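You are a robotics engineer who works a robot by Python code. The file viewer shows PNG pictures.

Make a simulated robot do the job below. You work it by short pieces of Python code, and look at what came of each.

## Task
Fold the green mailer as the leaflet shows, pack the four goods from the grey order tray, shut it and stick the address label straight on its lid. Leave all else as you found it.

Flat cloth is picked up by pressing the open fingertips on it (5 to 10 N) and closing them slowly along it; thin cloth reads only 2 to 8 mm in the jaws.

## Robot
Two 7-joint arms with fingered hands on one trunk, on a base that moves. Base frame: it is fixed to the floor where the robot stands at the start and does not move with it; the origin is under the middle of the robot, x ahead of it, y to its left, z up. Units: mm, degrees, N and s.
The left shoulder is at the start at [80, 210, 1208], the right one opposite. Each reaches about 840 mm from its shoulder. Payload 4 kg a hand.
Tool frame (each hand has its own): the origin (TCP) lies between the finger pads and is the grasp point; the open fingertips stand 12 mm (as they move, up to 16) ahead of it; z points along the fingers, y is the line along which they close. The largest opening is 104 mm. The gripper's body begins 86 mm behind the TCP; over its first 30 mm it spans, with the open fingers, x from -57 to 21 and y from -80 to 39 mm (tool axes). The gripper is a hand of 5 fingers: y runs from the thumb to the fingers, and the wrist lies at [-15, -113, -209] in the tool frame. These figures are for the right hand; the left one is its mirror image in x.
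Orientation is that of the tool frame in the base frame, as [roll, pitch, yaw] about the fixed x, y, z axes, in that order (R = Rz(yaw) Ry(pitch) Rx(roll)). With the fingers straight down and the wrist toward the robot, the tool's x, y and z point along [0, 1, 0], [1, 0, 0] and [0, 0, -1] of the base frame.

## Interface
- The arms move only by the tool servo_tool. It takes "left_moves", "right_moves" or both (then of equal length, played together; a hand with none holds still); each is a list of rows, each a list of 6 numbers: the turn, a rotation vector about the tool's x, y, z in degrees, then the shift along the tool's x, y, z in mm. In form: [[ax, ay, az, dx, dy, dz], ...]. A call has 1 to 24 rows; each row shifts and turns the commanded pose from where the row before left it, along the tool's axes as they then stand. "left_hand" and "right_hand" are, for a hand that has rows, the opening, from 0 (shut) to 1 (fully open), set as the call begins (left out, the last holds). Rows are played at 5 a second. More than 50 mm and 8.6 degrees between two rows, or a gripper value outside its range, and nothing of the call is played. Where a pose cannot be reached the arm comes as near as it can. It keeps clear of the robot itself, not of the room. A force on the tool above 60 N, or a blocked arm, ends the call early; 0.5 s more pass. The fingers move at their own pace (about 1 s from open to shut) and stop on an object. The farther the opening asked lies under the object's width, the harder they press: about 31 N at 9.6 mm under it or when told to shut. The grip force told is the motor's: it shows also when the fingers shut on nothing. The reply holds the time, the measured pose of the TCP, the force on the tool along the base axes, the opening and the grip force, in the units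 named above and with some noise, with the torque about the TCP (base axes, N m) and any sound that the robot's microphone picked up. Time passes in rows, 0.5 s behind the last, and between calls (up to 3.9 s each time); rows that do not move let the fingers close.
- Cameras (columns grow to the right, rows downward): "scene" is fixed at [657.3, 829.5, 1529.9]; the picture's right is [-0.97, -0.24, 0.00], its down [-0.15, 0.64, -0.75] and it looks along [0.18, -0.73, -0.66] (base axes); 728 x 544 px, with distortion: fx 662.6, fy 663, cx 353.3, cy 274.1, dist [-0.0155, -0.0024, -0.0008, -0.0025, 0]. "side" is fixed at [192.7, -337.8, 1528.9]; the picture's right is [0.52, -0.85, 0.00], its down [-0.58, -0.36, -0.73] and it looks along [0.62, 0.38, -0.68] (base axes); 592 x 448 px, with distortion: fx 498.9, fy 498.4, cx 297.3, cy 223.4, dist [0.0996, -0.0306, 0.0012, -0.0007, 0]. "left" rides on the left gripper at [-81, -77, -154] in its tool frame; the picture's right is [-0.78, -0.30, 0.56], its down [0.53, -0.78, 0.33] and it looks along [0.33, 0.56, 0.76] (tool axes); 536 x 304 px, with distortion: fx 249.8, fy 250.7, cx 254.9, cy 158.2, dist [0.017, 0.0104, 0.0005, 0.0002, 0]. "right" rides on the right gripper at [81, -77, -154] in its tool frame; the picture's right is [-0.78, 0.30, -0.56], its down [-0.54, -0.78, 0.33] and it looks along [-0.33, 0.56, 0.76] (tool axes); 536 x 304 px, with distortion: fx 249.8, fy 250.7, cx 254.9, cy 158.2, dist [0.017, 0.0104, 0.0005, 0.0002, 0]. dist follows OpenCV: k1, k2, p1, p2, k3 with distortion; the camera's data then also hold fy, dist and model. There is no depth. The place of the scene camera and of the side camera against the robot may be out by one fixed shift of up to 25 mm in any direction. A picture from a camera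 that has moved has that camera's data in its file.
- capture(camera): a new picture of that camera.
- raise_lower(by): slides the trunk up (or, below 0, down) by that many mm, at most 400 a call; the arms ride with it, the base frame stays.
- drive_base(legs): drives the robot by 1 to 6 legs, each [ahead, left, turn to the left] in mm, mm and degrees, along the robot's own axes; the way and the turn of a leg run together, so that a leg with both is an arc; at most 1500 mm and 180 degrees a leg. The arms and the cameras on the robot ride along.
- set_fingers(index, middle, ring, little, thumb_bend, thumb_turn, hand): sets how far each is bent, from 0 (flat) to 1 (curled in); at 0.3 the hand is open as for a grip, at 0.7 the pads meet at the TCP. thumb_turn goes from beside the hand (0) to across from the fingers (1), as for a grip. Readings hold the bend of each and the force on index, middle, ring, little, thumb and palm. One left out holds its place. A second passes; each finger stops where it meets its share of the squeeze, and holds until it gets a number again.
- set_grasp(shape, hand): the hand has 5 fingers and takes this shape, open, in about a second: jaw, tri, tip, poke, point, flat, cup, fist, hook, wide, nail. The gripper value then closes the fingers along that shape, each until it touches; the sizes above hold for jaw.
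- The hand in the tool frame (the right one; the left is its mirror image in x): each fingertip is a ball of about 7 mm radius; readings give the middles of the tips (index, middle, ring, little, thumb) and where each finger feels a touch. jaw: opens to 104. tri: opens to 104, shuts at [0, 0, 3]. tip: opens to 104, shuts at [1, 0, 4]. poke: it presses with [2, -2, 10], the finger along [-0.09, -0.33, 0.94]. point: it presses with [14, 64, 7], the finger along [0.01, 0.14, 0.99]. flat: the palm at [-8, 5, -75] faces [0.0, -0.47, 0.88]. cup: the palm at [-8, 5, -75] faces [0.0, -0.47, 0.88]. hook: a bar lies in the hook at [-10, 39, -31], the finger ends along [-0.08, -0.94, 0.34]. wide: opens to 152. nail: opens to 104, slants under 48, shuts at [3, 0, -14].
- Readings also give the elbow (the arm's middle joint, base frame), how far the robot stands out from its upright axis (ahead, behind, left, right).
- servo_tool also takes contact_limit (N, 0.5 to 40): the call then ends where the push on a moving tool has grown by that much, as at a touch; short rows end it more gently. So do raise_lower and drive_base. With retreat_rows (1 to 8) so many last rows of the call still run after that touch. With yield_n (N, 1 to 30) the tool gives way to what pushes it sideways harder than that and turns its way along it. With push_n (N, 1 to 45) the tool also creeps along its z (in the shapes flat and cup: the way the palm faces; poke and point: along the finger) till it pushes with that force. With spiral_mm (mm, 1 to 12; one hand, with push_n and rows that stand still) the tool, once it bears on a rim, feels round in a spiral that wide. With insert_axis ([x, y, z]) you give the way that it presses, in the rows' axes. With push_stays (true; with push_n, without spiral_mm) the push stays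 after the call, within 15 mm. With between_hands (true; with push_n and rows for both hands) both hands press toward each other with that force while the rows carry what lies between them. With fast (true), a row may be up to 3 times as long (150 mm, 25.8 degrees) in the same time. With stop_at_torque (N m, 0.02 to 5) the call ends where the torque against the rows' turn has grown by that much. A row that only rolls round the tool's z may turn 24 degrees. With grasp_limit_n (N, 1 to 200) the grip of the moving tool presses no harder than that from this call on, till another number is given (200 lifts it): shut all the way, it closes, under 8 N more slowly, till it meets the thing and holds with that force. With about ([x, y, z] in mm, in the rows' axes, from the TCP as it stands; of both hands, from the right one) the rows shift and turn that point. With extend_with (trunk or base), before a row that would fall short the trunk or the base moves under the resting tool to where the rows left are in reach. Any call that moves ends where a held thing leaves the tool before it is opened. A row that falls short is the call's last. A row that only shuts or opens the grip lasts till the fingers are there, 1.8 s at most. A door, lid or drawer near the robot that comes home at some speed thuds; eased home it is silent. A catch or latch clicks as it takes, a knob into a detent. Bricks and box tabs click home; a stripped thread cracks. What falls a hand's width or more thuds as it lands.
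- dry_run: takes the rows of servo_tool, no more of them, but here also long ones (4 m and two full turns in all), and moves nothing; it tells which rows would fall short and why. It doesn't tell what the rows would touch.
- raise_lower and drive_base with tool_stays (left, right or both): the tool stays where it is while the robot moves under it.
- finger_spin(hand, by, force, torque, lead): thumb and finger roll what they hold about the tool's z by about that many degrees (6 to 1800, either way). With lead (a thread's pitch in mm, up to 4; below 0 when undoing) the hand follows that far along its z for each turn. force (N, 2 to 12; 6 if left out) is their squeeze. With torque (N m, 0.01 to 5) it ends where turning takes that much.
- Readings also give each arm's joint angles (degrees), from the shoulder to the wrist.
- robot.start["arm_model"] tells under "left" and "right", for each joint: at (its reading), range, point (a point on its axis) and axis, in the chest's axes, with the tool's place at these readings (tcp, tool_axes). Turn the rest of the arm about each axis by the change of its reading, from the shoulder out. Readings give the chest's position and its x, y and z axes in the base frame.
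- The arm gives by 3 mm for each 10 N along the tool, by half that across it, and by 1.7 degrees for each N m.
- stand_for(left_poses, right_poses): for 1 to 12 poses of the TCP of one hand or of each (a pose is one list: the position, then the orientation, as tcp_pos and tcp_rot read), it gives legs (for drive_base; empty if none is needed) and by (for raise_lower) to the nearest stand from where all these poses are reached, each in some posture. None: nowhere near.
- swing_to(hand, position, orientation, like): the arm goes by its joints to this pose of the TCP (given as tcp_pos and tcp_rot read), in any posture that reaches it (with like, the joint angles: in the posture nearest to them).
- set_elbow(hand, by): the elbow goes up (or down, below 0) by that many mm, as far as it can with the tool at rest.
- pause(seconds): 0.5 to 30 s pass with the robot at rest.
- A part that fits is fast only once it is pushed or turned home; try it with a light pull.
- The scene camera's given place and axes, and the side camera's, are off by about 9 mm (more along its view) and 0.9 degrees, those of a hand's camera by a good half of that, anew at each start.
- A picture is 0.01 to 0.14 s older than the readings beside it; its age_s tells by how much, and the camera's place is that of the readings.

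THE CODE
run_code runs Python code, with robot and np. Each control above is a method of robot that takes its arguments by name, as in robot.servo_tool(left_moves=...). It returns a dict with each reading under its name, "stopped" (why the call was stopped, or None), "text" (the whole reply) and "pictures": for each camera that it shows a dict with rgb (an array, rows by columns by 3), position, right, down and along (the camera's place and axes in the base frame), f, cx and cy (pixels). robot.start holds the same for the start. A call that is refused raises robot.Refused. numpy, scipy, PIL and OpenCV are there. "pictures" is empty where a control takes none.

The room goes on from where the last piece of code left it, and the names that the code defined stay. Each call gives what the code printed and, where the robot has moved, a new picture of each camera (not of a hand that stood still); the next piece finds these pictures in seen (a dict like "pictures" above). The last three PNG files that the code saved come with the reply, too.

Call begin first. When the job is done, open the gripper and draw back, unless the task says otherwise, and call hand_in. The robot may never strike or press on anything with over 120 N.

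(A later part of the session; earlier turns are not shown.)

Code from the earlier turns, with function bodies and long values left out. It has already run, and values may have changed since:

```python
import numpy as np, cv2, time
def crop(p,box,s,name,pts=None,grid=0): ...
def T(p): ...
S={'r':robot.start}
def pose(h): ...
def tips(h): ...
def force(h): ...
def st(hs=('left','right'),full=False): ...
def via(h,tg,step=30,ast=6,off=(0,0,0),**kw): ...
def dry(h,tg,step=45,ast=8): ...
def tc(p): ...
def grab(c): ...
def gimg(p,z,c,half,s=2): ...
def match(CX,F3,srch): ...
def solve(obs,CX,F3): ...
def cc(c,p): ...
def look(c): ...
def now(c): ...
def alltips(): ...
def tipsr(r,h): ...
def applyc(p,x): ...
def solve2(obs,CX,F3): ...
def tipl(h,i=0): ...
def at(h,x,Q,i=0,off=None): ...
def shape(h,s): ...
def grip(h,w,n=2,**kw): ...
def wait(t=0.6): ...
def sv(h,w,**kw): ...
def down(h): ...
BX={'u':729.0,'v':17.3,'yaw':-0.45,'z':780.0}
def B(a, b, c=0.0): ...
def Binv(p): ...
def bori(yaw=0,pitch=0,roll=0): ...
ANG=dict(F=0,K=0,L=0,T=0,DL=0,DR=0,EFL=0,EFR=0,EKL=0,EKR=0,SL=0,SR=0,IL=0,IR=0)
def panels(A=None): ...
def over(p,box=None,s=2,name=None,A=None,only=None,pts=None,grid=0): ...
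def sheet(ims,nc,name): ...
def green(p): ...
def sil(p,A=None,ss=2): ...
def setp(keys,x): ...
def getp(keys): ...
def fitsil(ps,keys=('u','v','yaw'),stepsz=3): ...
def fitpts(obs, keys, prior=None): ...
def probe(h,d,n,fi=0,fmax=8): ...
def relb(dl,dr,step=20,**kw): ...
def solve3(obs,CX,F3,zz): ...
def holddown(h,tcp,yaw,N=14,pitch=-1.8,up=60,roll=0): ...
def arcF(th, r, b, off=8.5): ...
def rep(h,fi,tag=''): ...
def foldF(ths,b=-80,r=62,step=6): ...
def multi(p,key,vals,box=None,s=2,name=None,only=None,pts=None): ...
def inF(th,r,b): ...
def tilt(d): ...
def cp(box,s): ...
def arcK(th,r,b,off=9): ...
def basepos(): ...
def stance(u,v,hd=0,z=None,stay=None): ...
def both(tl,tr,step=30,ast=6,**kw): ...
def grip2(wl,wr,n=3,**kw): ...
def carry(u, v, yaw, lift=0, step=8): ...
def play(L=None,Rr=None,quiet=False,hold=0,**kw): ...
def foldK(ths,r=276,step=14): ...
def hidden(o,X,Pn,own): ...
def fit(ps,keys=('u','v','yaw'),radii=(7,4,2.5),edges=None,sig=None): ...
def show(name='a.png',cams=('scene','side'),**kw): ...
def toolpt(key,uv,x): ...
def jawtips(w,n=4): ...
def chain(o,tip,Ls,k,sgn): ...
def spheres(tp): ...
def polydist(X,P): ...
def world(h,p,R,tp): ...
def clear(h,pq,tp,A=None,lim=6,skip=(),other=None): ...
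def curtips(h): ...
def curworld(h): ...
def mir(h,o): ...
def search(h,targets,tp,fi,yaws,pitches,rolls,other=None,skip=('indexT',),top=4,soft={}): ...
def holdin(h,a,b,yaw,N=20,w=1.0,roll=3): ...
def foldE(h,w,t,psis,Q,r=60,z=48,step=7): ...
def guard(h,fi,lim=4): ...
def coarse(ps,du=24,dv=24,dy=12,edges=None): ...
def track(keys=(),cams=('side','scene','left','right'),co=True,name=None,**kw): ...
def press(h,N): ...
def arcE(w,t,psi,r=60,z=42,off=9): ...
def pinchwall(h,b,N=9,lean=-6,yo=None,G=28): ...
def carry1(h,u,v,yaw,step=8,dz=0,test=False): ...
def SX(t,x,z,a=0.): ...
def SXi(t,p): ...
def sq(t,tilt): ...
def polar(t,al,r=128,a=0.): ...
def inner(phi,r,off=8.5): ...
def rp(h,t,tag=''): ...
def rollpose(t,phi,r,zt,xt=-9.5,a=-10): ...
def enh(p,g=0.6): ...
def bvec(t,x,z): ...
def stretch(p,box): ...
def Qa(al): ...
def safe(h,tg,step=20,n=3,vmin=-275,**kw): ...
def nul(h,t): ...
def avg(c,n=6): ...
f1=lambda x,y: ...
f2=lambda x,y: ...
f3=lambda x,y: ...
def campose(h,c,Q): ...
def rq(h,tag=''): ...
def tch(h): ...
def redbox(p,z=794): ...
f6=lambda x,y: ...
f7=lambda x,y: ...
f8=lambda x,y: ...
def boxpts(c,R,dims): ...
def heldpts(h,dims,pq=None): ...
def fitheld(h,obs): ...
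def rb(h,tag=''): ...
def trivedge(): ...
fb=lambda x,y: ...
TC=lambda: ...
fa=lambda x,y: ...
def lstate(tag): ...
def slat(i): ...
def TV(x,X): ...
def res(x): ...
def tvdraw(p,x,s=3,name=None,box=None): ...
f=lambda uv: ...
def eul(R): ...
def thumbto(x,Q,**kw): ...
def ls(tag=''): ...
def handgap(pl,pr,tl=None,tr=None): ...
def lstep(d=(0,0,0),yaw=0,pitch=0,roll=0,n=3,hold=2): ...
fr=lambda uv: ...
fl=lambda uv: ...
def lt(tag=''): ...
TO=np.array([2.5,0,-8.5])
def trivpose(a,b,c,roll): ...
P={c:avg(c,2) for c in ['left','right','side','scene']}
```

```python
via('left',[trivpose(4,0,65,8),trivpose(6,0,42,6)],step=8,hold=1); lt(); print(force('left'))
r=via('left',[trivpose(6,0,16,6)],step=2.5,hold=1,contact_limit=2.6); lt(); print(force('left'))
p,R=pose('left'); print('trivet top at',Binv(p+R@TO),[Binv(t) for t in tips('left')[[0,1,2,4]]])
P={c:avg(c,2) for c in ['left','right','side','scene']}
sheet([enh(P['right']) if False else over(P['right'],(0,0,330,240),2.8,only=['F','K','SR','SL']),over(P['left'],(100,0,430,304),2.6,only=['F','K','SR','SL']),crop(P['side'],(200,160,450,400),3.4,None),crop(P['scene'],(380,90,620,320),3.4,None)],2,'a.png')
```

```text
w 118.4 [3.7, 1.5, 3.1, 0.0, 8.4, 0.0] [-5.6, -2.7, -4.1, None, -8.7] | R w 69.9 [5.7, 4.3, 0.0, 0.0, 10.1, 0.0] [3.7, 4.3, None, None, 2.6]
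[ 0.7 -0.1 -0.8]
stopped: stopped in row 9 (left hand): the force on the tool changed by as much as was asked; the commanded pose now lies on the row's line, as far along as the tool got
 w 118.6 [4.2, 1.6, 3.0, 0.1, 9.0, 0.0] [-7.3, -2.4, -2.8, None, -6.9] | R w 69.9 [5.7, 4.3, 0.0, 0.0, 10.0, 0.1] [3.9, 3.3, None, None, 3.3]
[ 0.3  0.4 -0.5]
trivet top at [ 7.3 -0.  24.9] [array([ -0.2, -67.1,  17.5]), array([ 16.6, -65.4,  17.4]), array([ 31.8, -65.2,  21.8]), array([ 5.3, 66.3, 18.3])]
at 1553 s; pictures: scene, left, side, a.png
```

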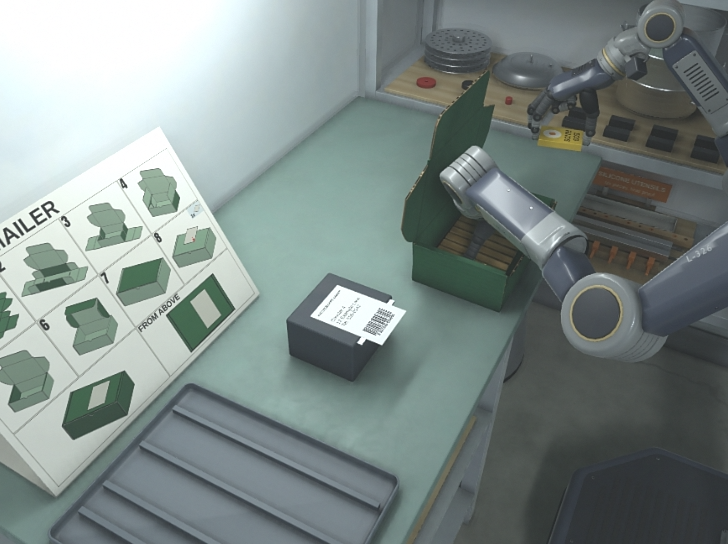

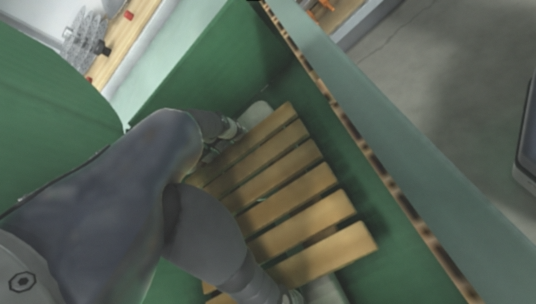

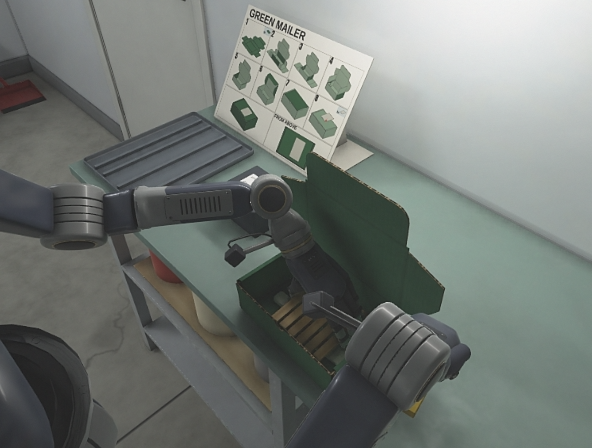

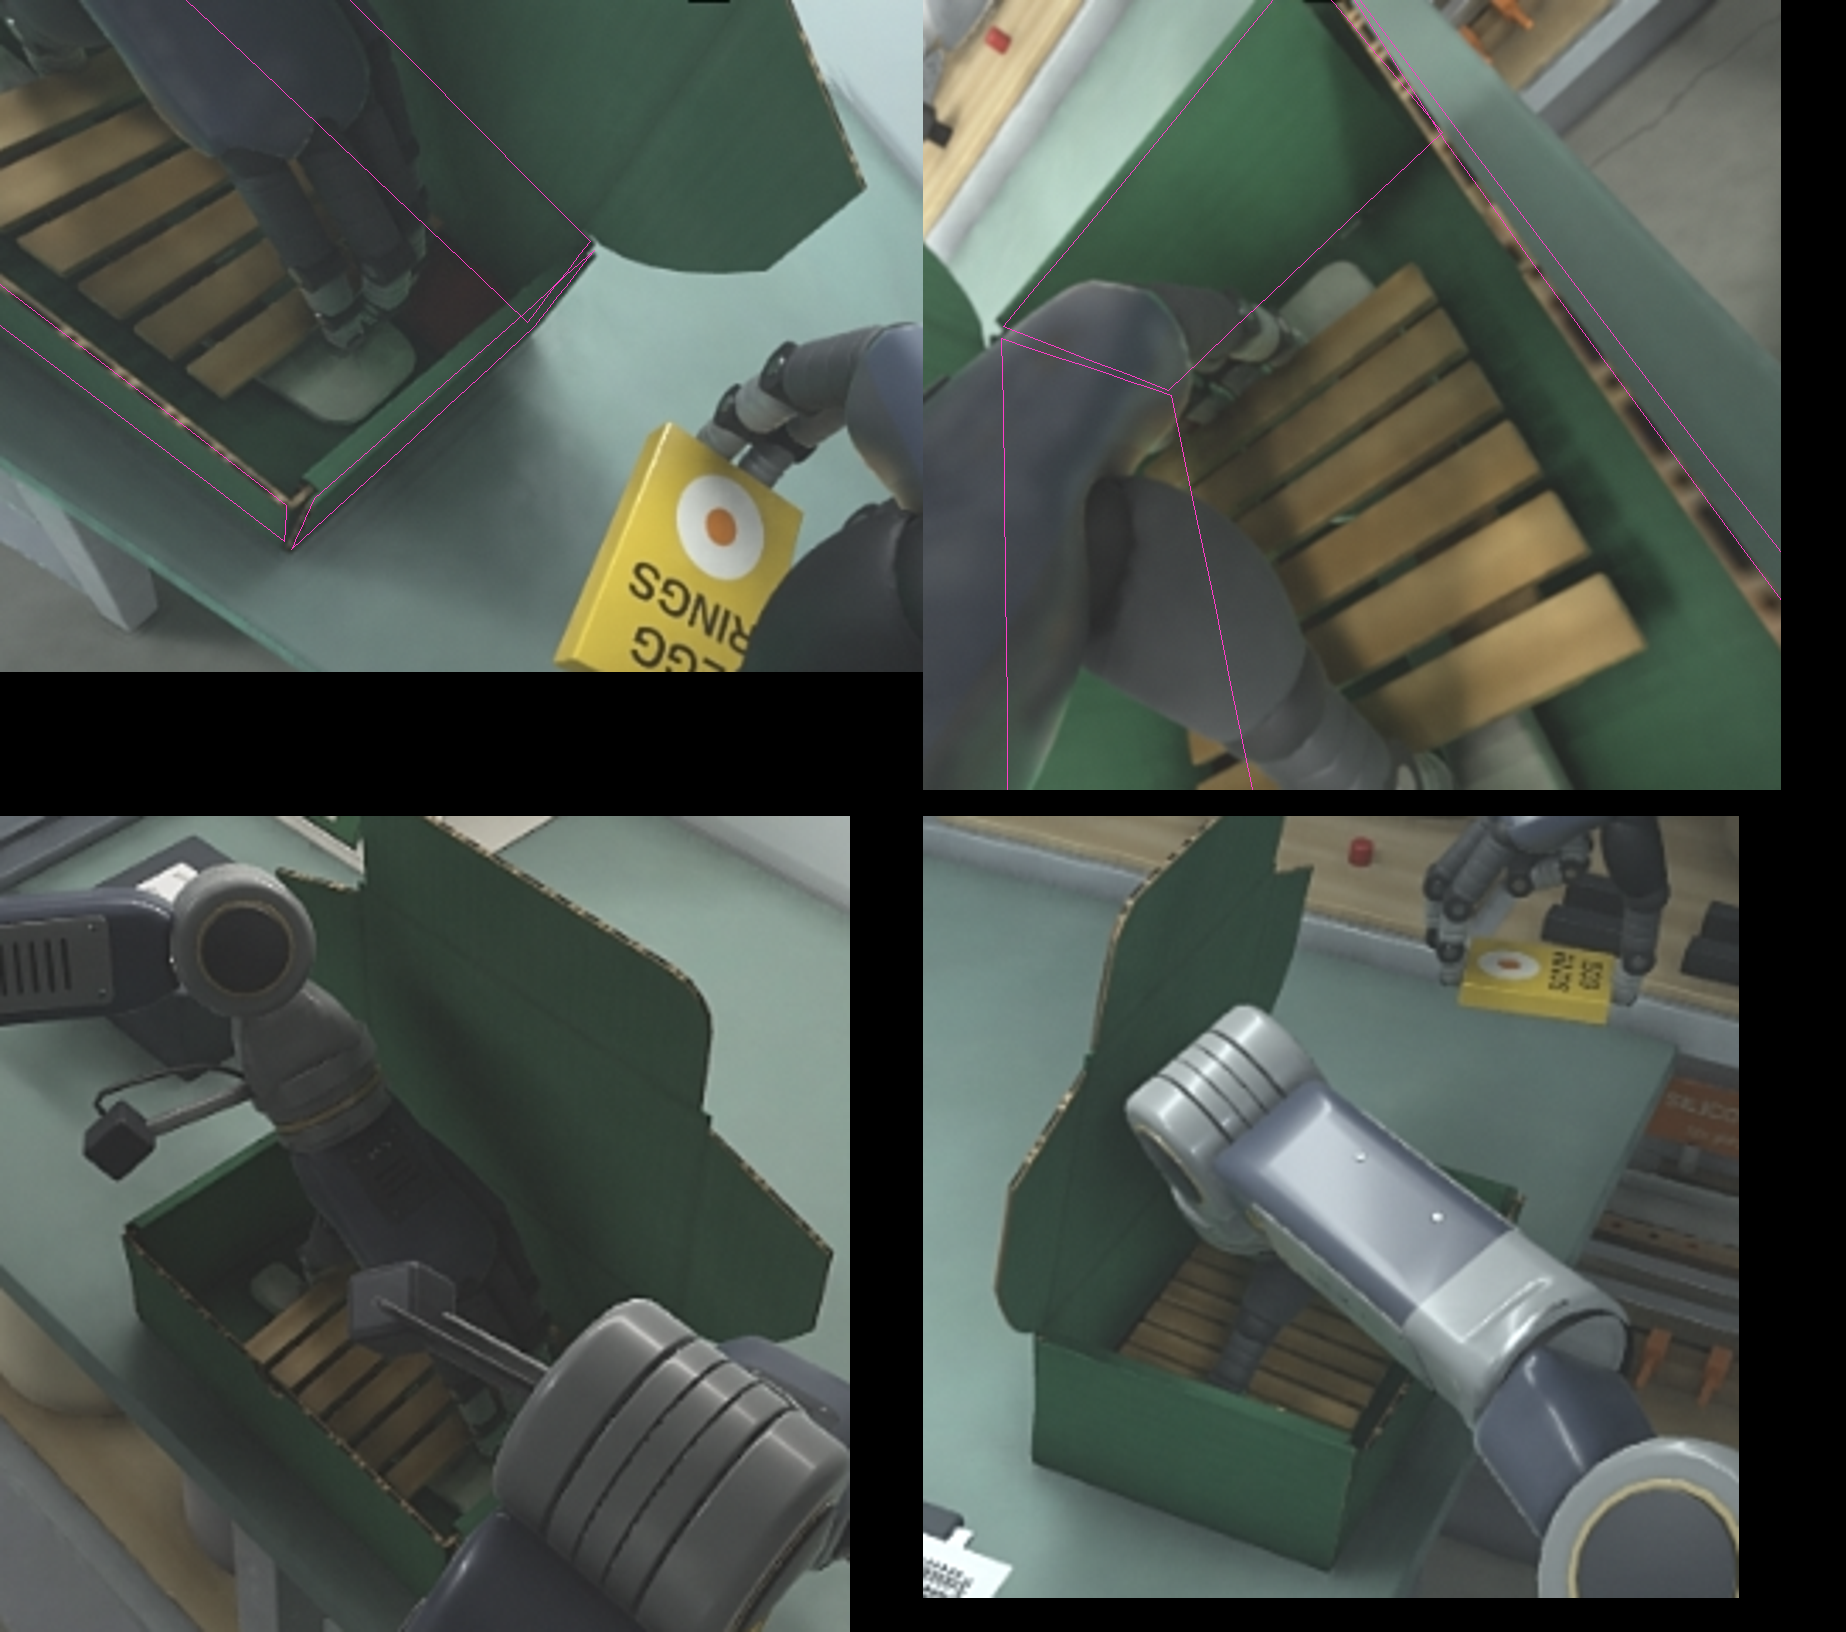

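```python
grip('left',0.86,4); lt(); print(force('left'))
p,R=pose('left')
via('left',[(p+[-2,0,25],R)],step=6,hold=1); lt()
via('left',[(B(-15,5,125),R)],step=15)
via('left',[(B(-60,190,170),bori(-30,0,0))],step=22,hold=1)
P={c:avg(c,3) for c in ['left','right','side','scene']}
sheet([over(P['right'],(0,0,330,240),2.8,only=['F','K','SR','SL']),over(P['left'],(200,0,530,304),2.6,only=['F','K','SR','SL']),crop(P['side'],(200,160,450,400),3.4,None),crop(P['scene'],(380,90,620,320),3.4,None)],2,'a.png')
```

```text
Traceback (most recent call last):
  File "code204", line 1, in <module>
    grip('left',0.86,4); lt(); print(force('left'))
                         ~~^^
  File "code199", line 2, in lt
    print(tag,'w',S['r']['left_gripper_width'],S['r']['left_finger forces'],[t and t[2] for t in S['r']['left_touch']],'| R w',S['r']['right_gripper_width'],S['r']['right_finger forces'],[t and t[2] for t in S['r']['right_touch']])
                                                                                                 ~~~~~~^^^^^^^^^^^^^^
KeyError: 'left_touch'
at 1555 s; pictures: scene, left, side
```

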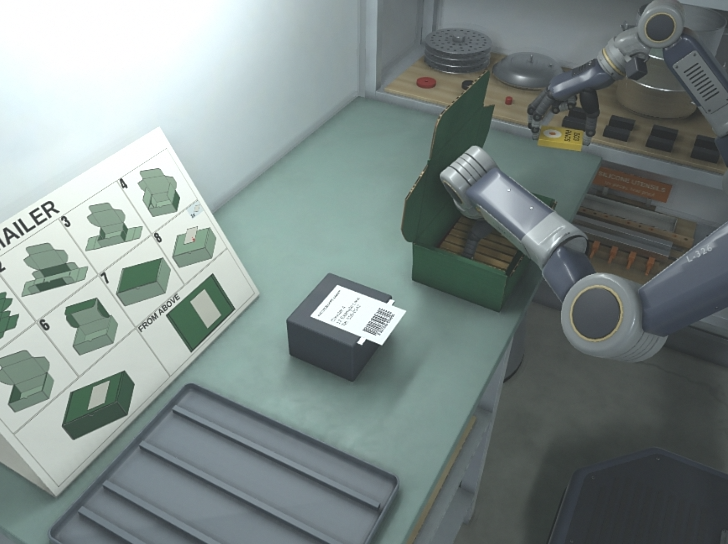

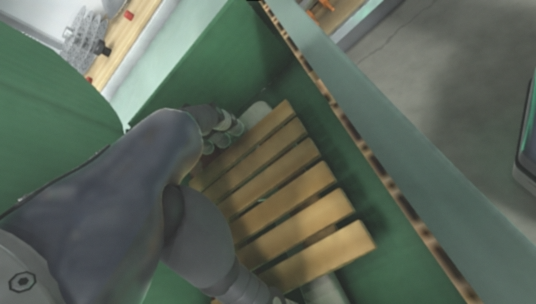

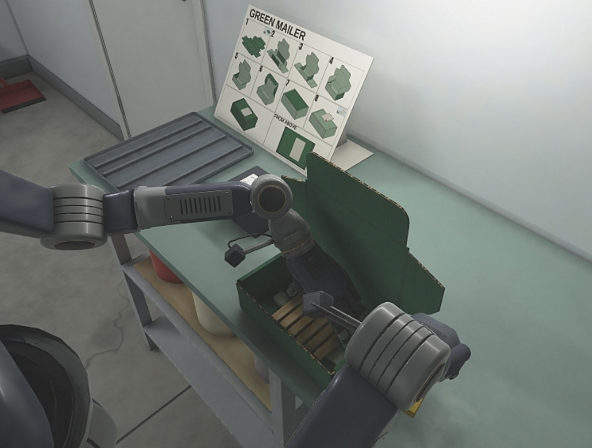

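```python
def lt(tag=''):
    r=S['r']; print(tag,'L w',r['left_gripper_width'],r['left_finger forces'],'| R w',r['right_gripper_width'],r['right_finger forces'],[t and t[2] for t in r.get('right_touch',[])])
p,R=pose('left')
via('left',[(p+[-2,0,25],R)],step=6,hold=1); lt()
via('left',[(B(-15,5,125),R)],step=15)
via('left',[(B(-70,190,170),bori(-30,0,0))],step=22,hold=1)
P={c:avg(c,3) for c in ['left','right','side','scene']}
sheet([over(P['right'],(0,0,330,240),2.8,only=['F','K','SR','SL']),over(P['left'],(200,0,530,304),2.6,only=['F','K','SR','SL']),crop(P['side'],(200,160,450,400),3.4,None),crop(P['scene'],(380,90,620,320),3.4,None)],2,'a.png')
```

```text
L w 131.7 [0.0, 0.0, 0.0, 0.0, 0.0, 0.0] | R w 69.9 [5.7, 4.4, 0.1, 0.0, 10.1, 0.0] [3.8, 4.1, None, None, 2.9]
at 1561 s; pictures: scene, left, side, a.png
```

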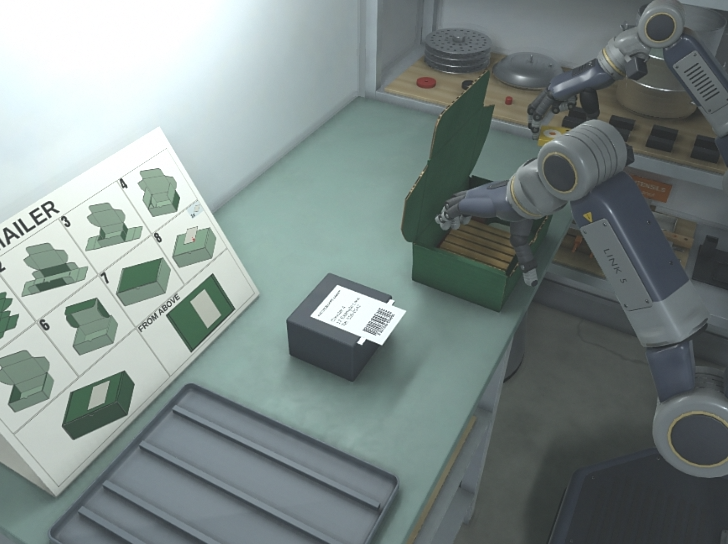

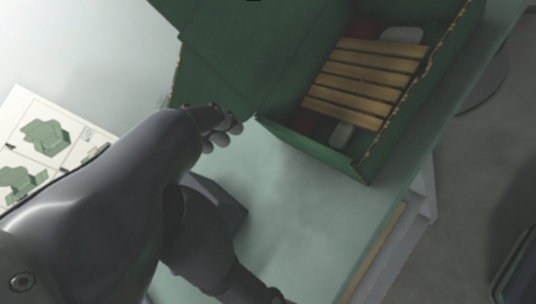

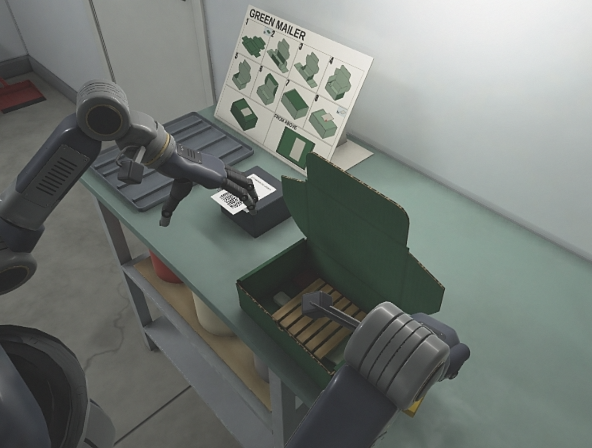

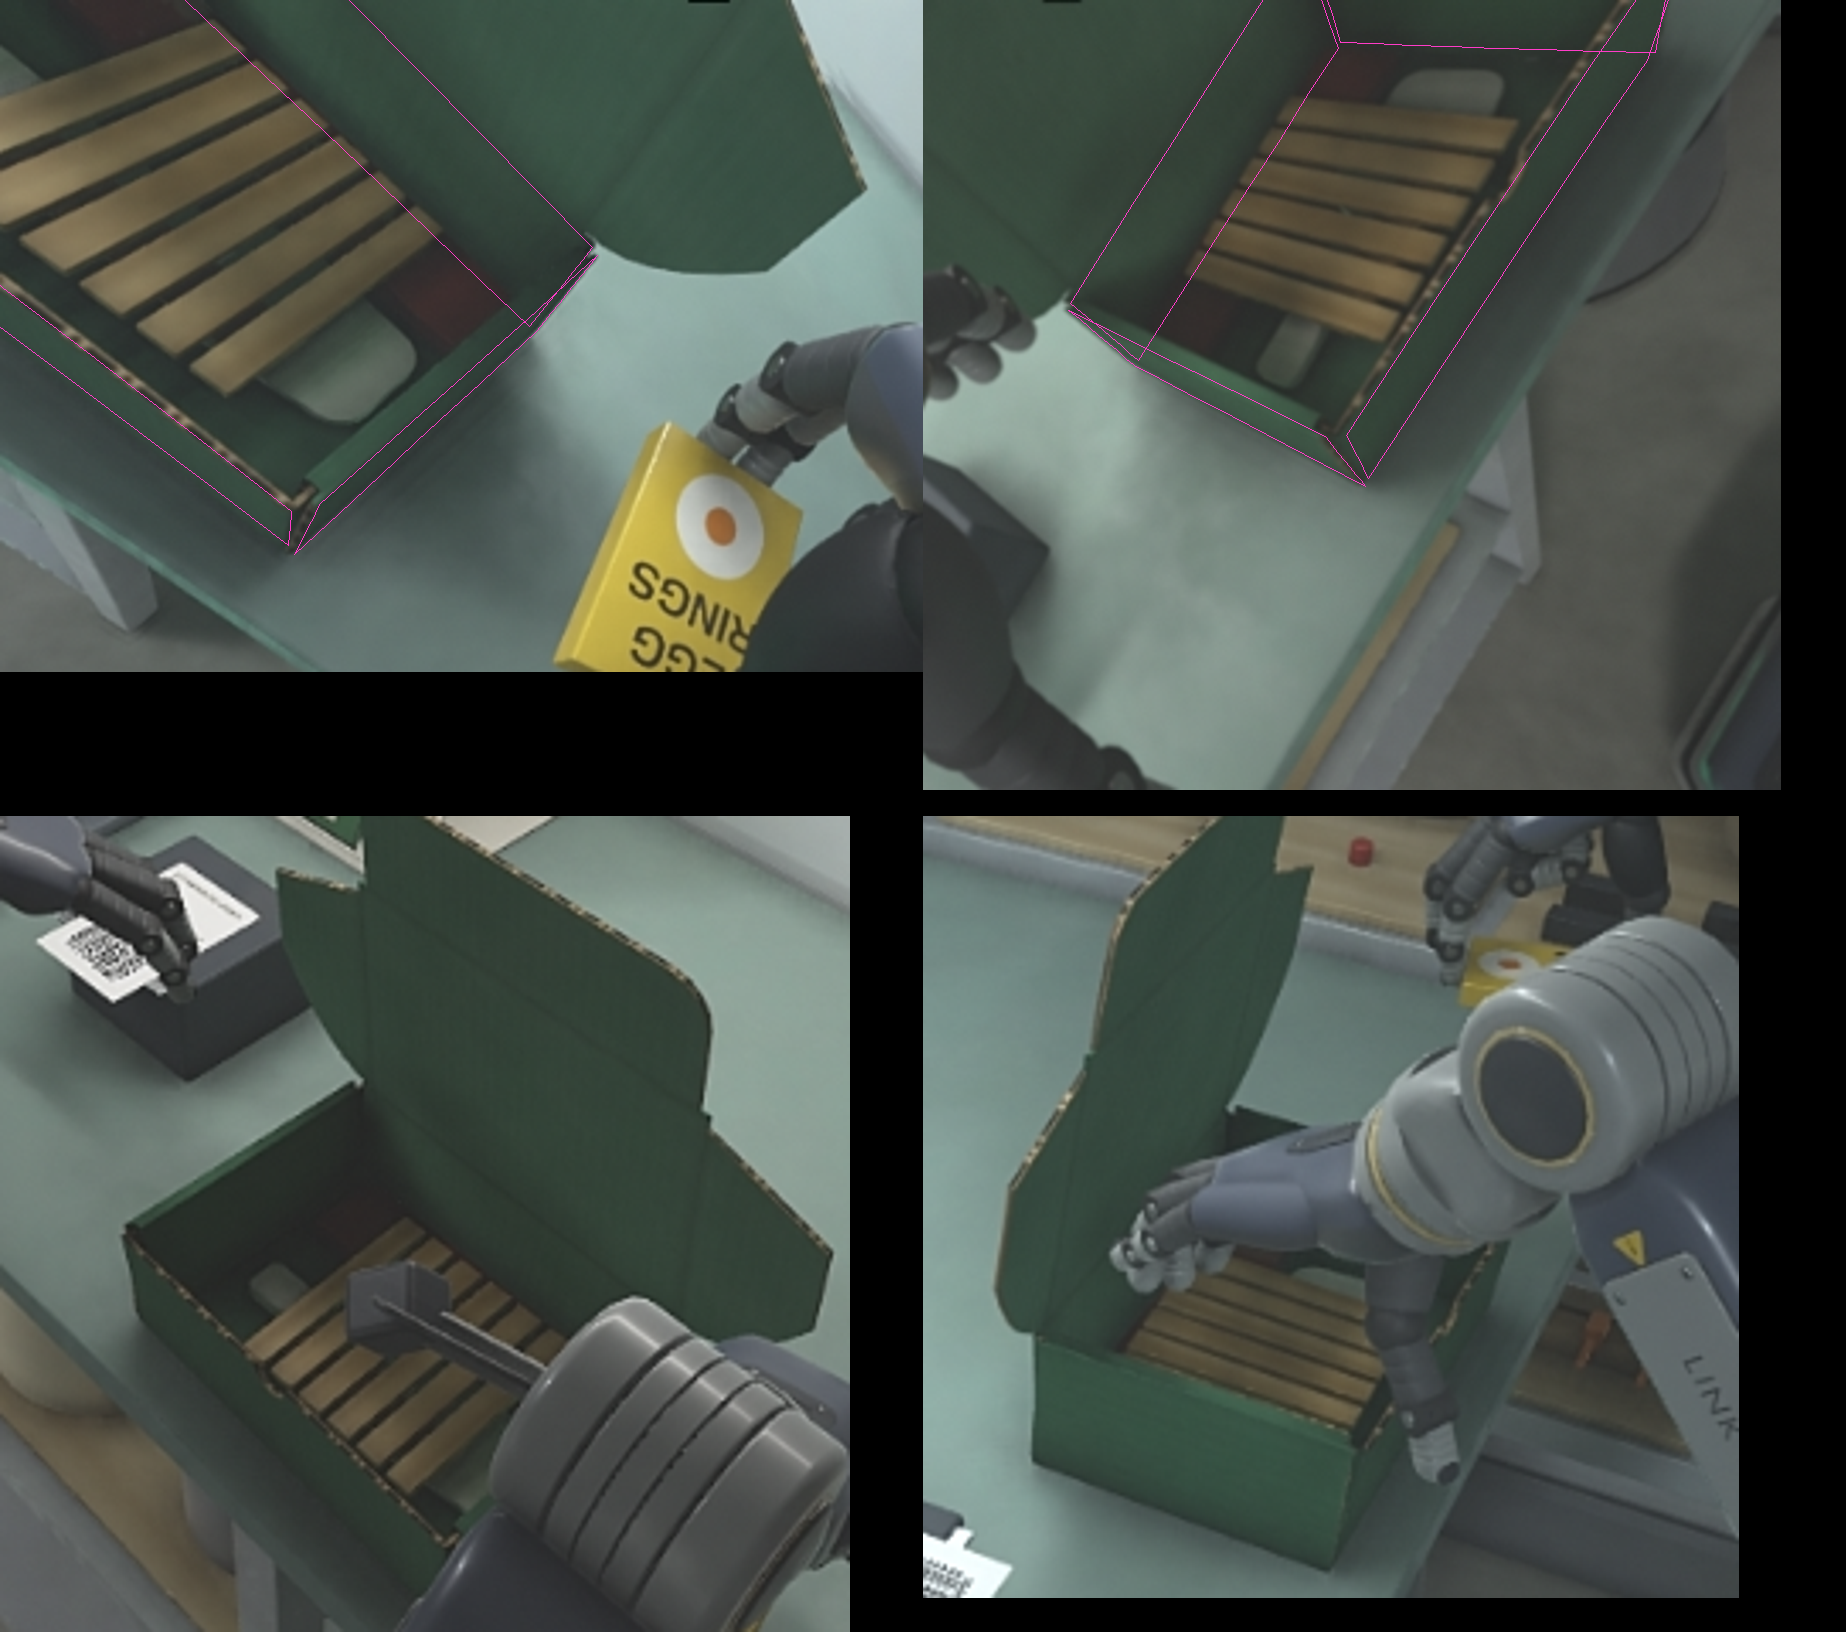

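```python
Qg=bori(88,-0.8,-5)
for c in (110,45): print(clear('right',(B(4,-10,c),Qg),curtips('right'),lim=10,other=curworld('left')))
tg=[(B(-45,-140,145),bori(50,-0.8,-3)),(B(-10,-20,120),Qg),(B(4,-10,90),Qg),(B(6,-10,50),Qg)]
print(dry('right',tg).split('\n')[0])
via('right',tg,step=14,ast=5,hold=1); lt()
r=via('right',[(B(6,-10,30),Qg)],step=2.5,hold=1,contact_limit=2.6); lt(); print(force('right'),Binv(pose('right')[0]))
P={c:avg(c,2) for c in ['left','right']}
sheet([crop(P['right'],(100,60,430,304),2.8,None),crop(P['left'],(200,0,530,244),2.8,None)],2,'a.png')
```

```text
{}
{}
every row is in reach
 L w 131.7 [0.0, 0.0, 0.1, 0.0, 0.0, 0.1] | R w 71.4 [5.4, 4.9, 0.1, 0.0, 10.3, 0.0] [3.7, 4.7, None, None, 3.4]
stopped: stopped in row 9 (right hand): the force on the tool changed by as much as was asked; the commanded pose now lies on the row's line, as far along as the tool got
 L w 131.7 [0.0, 0.1, 0.1, 0.0, 0.0, 0.1] | R w 71.9 [5.7, 4.4, 0.0, 0.0, 10.2, 0.0] [3.4, 4.7, None, None, 3.5]
[-0.4  0.5  0.3] [ 5.8 -9.5 36.5]
at 1569 s; pictures: scene, right, side, a.png
```

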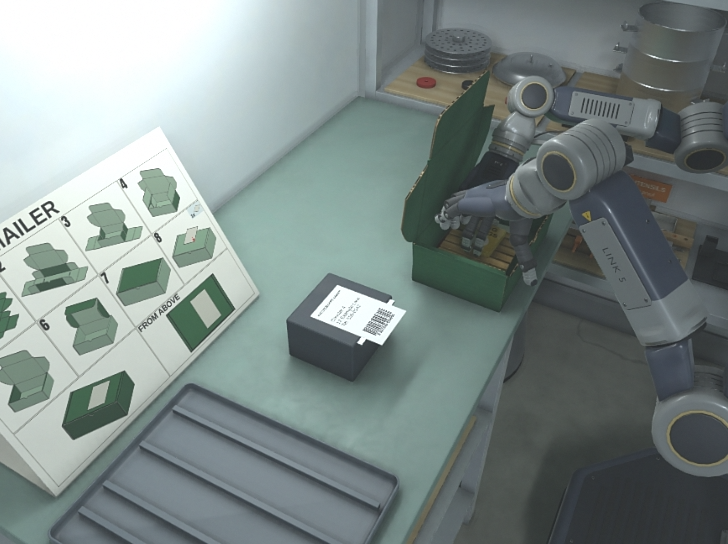

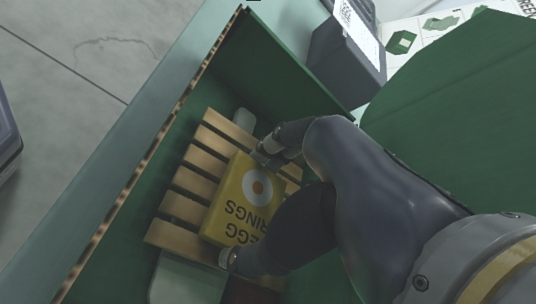

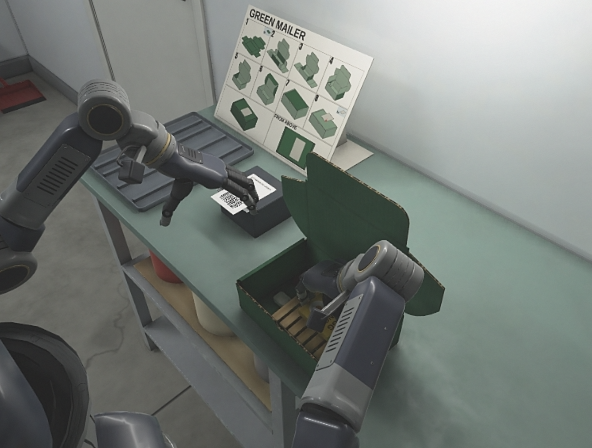

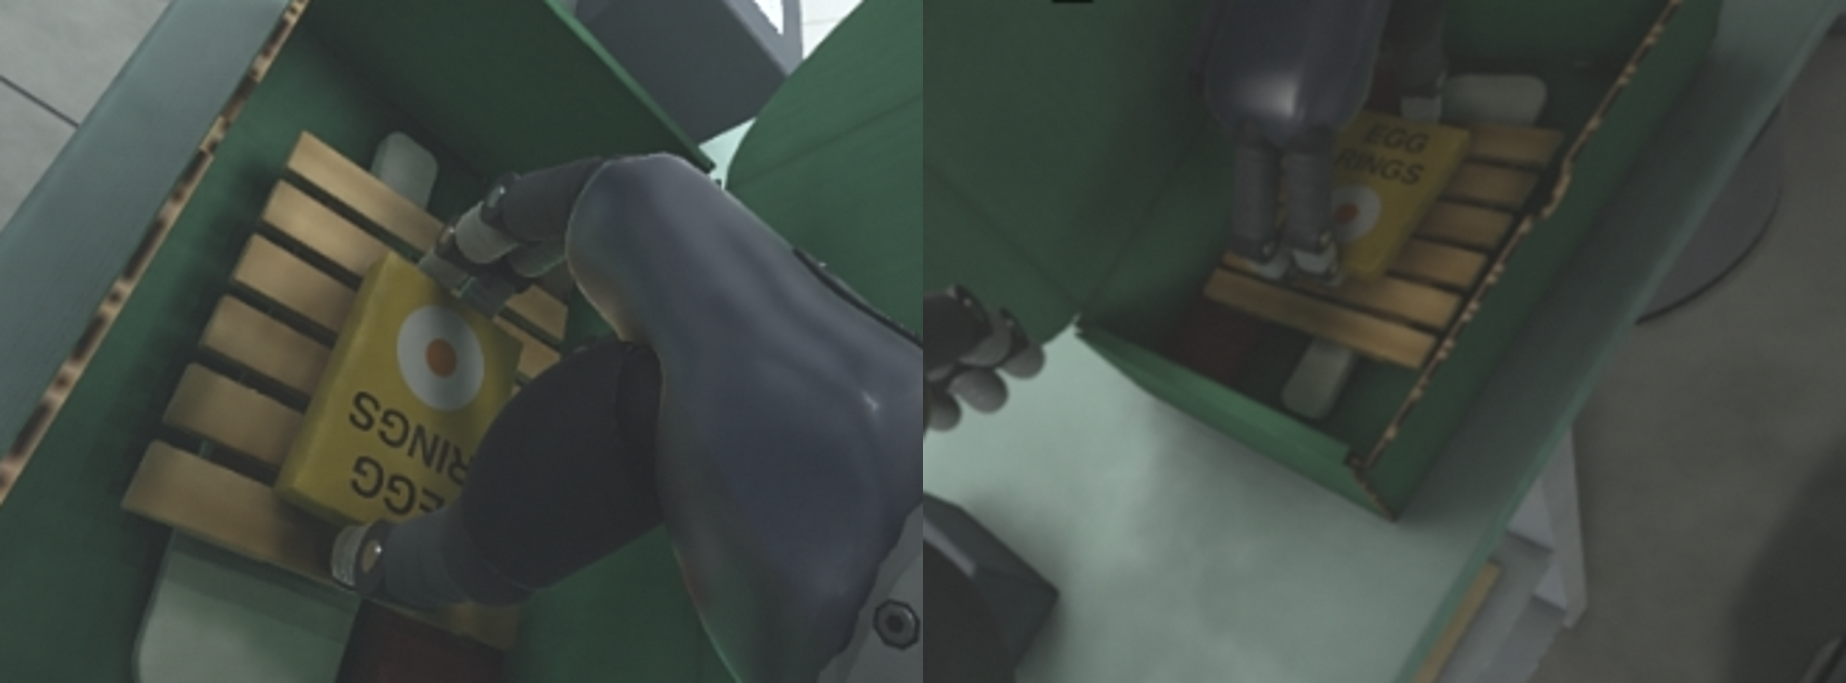

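```python
grip('right',0.86,4); lt()
p,R=pose('right')
via('right',[(p+[-1,0,22],R)],step=6,hold=1); lt()
via('right',[(B(-15,-10,125),R)],step=15)
via('right',[(B(-80,-190,170),bori(30,0,0))],step=22,hold=1)
ps=track(('F','L','T','DL','DR'),co=False)
print(BX,ANG)
P={c:avg(c,3) for c in ['left','right','side','scene']}
sheet([over(P['right'],(0,0,330,240),2.8,only=['F','K','SR','SL','L','DR']),over(P['left'],(150,0,500,304),2.6,only=['F','K','SR','SL','L','DL']),over(P['side'],(200,140,460,400),3.2),over(P['scene'],(380,60,620,320),3.2)],2,'a.png')
```

```text
L w 131.7 [0.0, 0.1, 0.0, 0.0, 0.0, 0.0] | R w 89.7 [0.1, 0.0, 0.1, 0.1, 0.1, 0.0] []
 L w 131.7 [0.1, 0.0, 0.1, 0.1, 0.0, 0.0] | R w 89.7 [0.0, 0.0, 0.0, 0.0, 0.1, 0.0] []
fit {'u': 657.9, 'v': 72.0, 'yaw': -2.2, 'F': 85.0, 'L': 5.6, 'T': 4.0, 'DL': 2.1, 'DR': -2.3} n [53, 83, 31, 52] med 0.52
{'u': 657.8968194812498, 'v': 72.02532632927296, 'yaw': -2.216868449298431, 'z': 780.0} {'F': 85.03390332183153, 'K': 87.58330426501925, 'L': 5.5974051860252985, 'T': 4.0375192516405605, 'DL': 2.1328363403843014, 'DR': -2.3232690487458285, 'EFL': 90, 'EFR': 90, 'EKL': 90, 'EKR': 90, 'SL': 90, 'SR': 90, 'IL': 180, 'IR': 180}
at 1576 s; pictures: scene, right, side, a.png
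```

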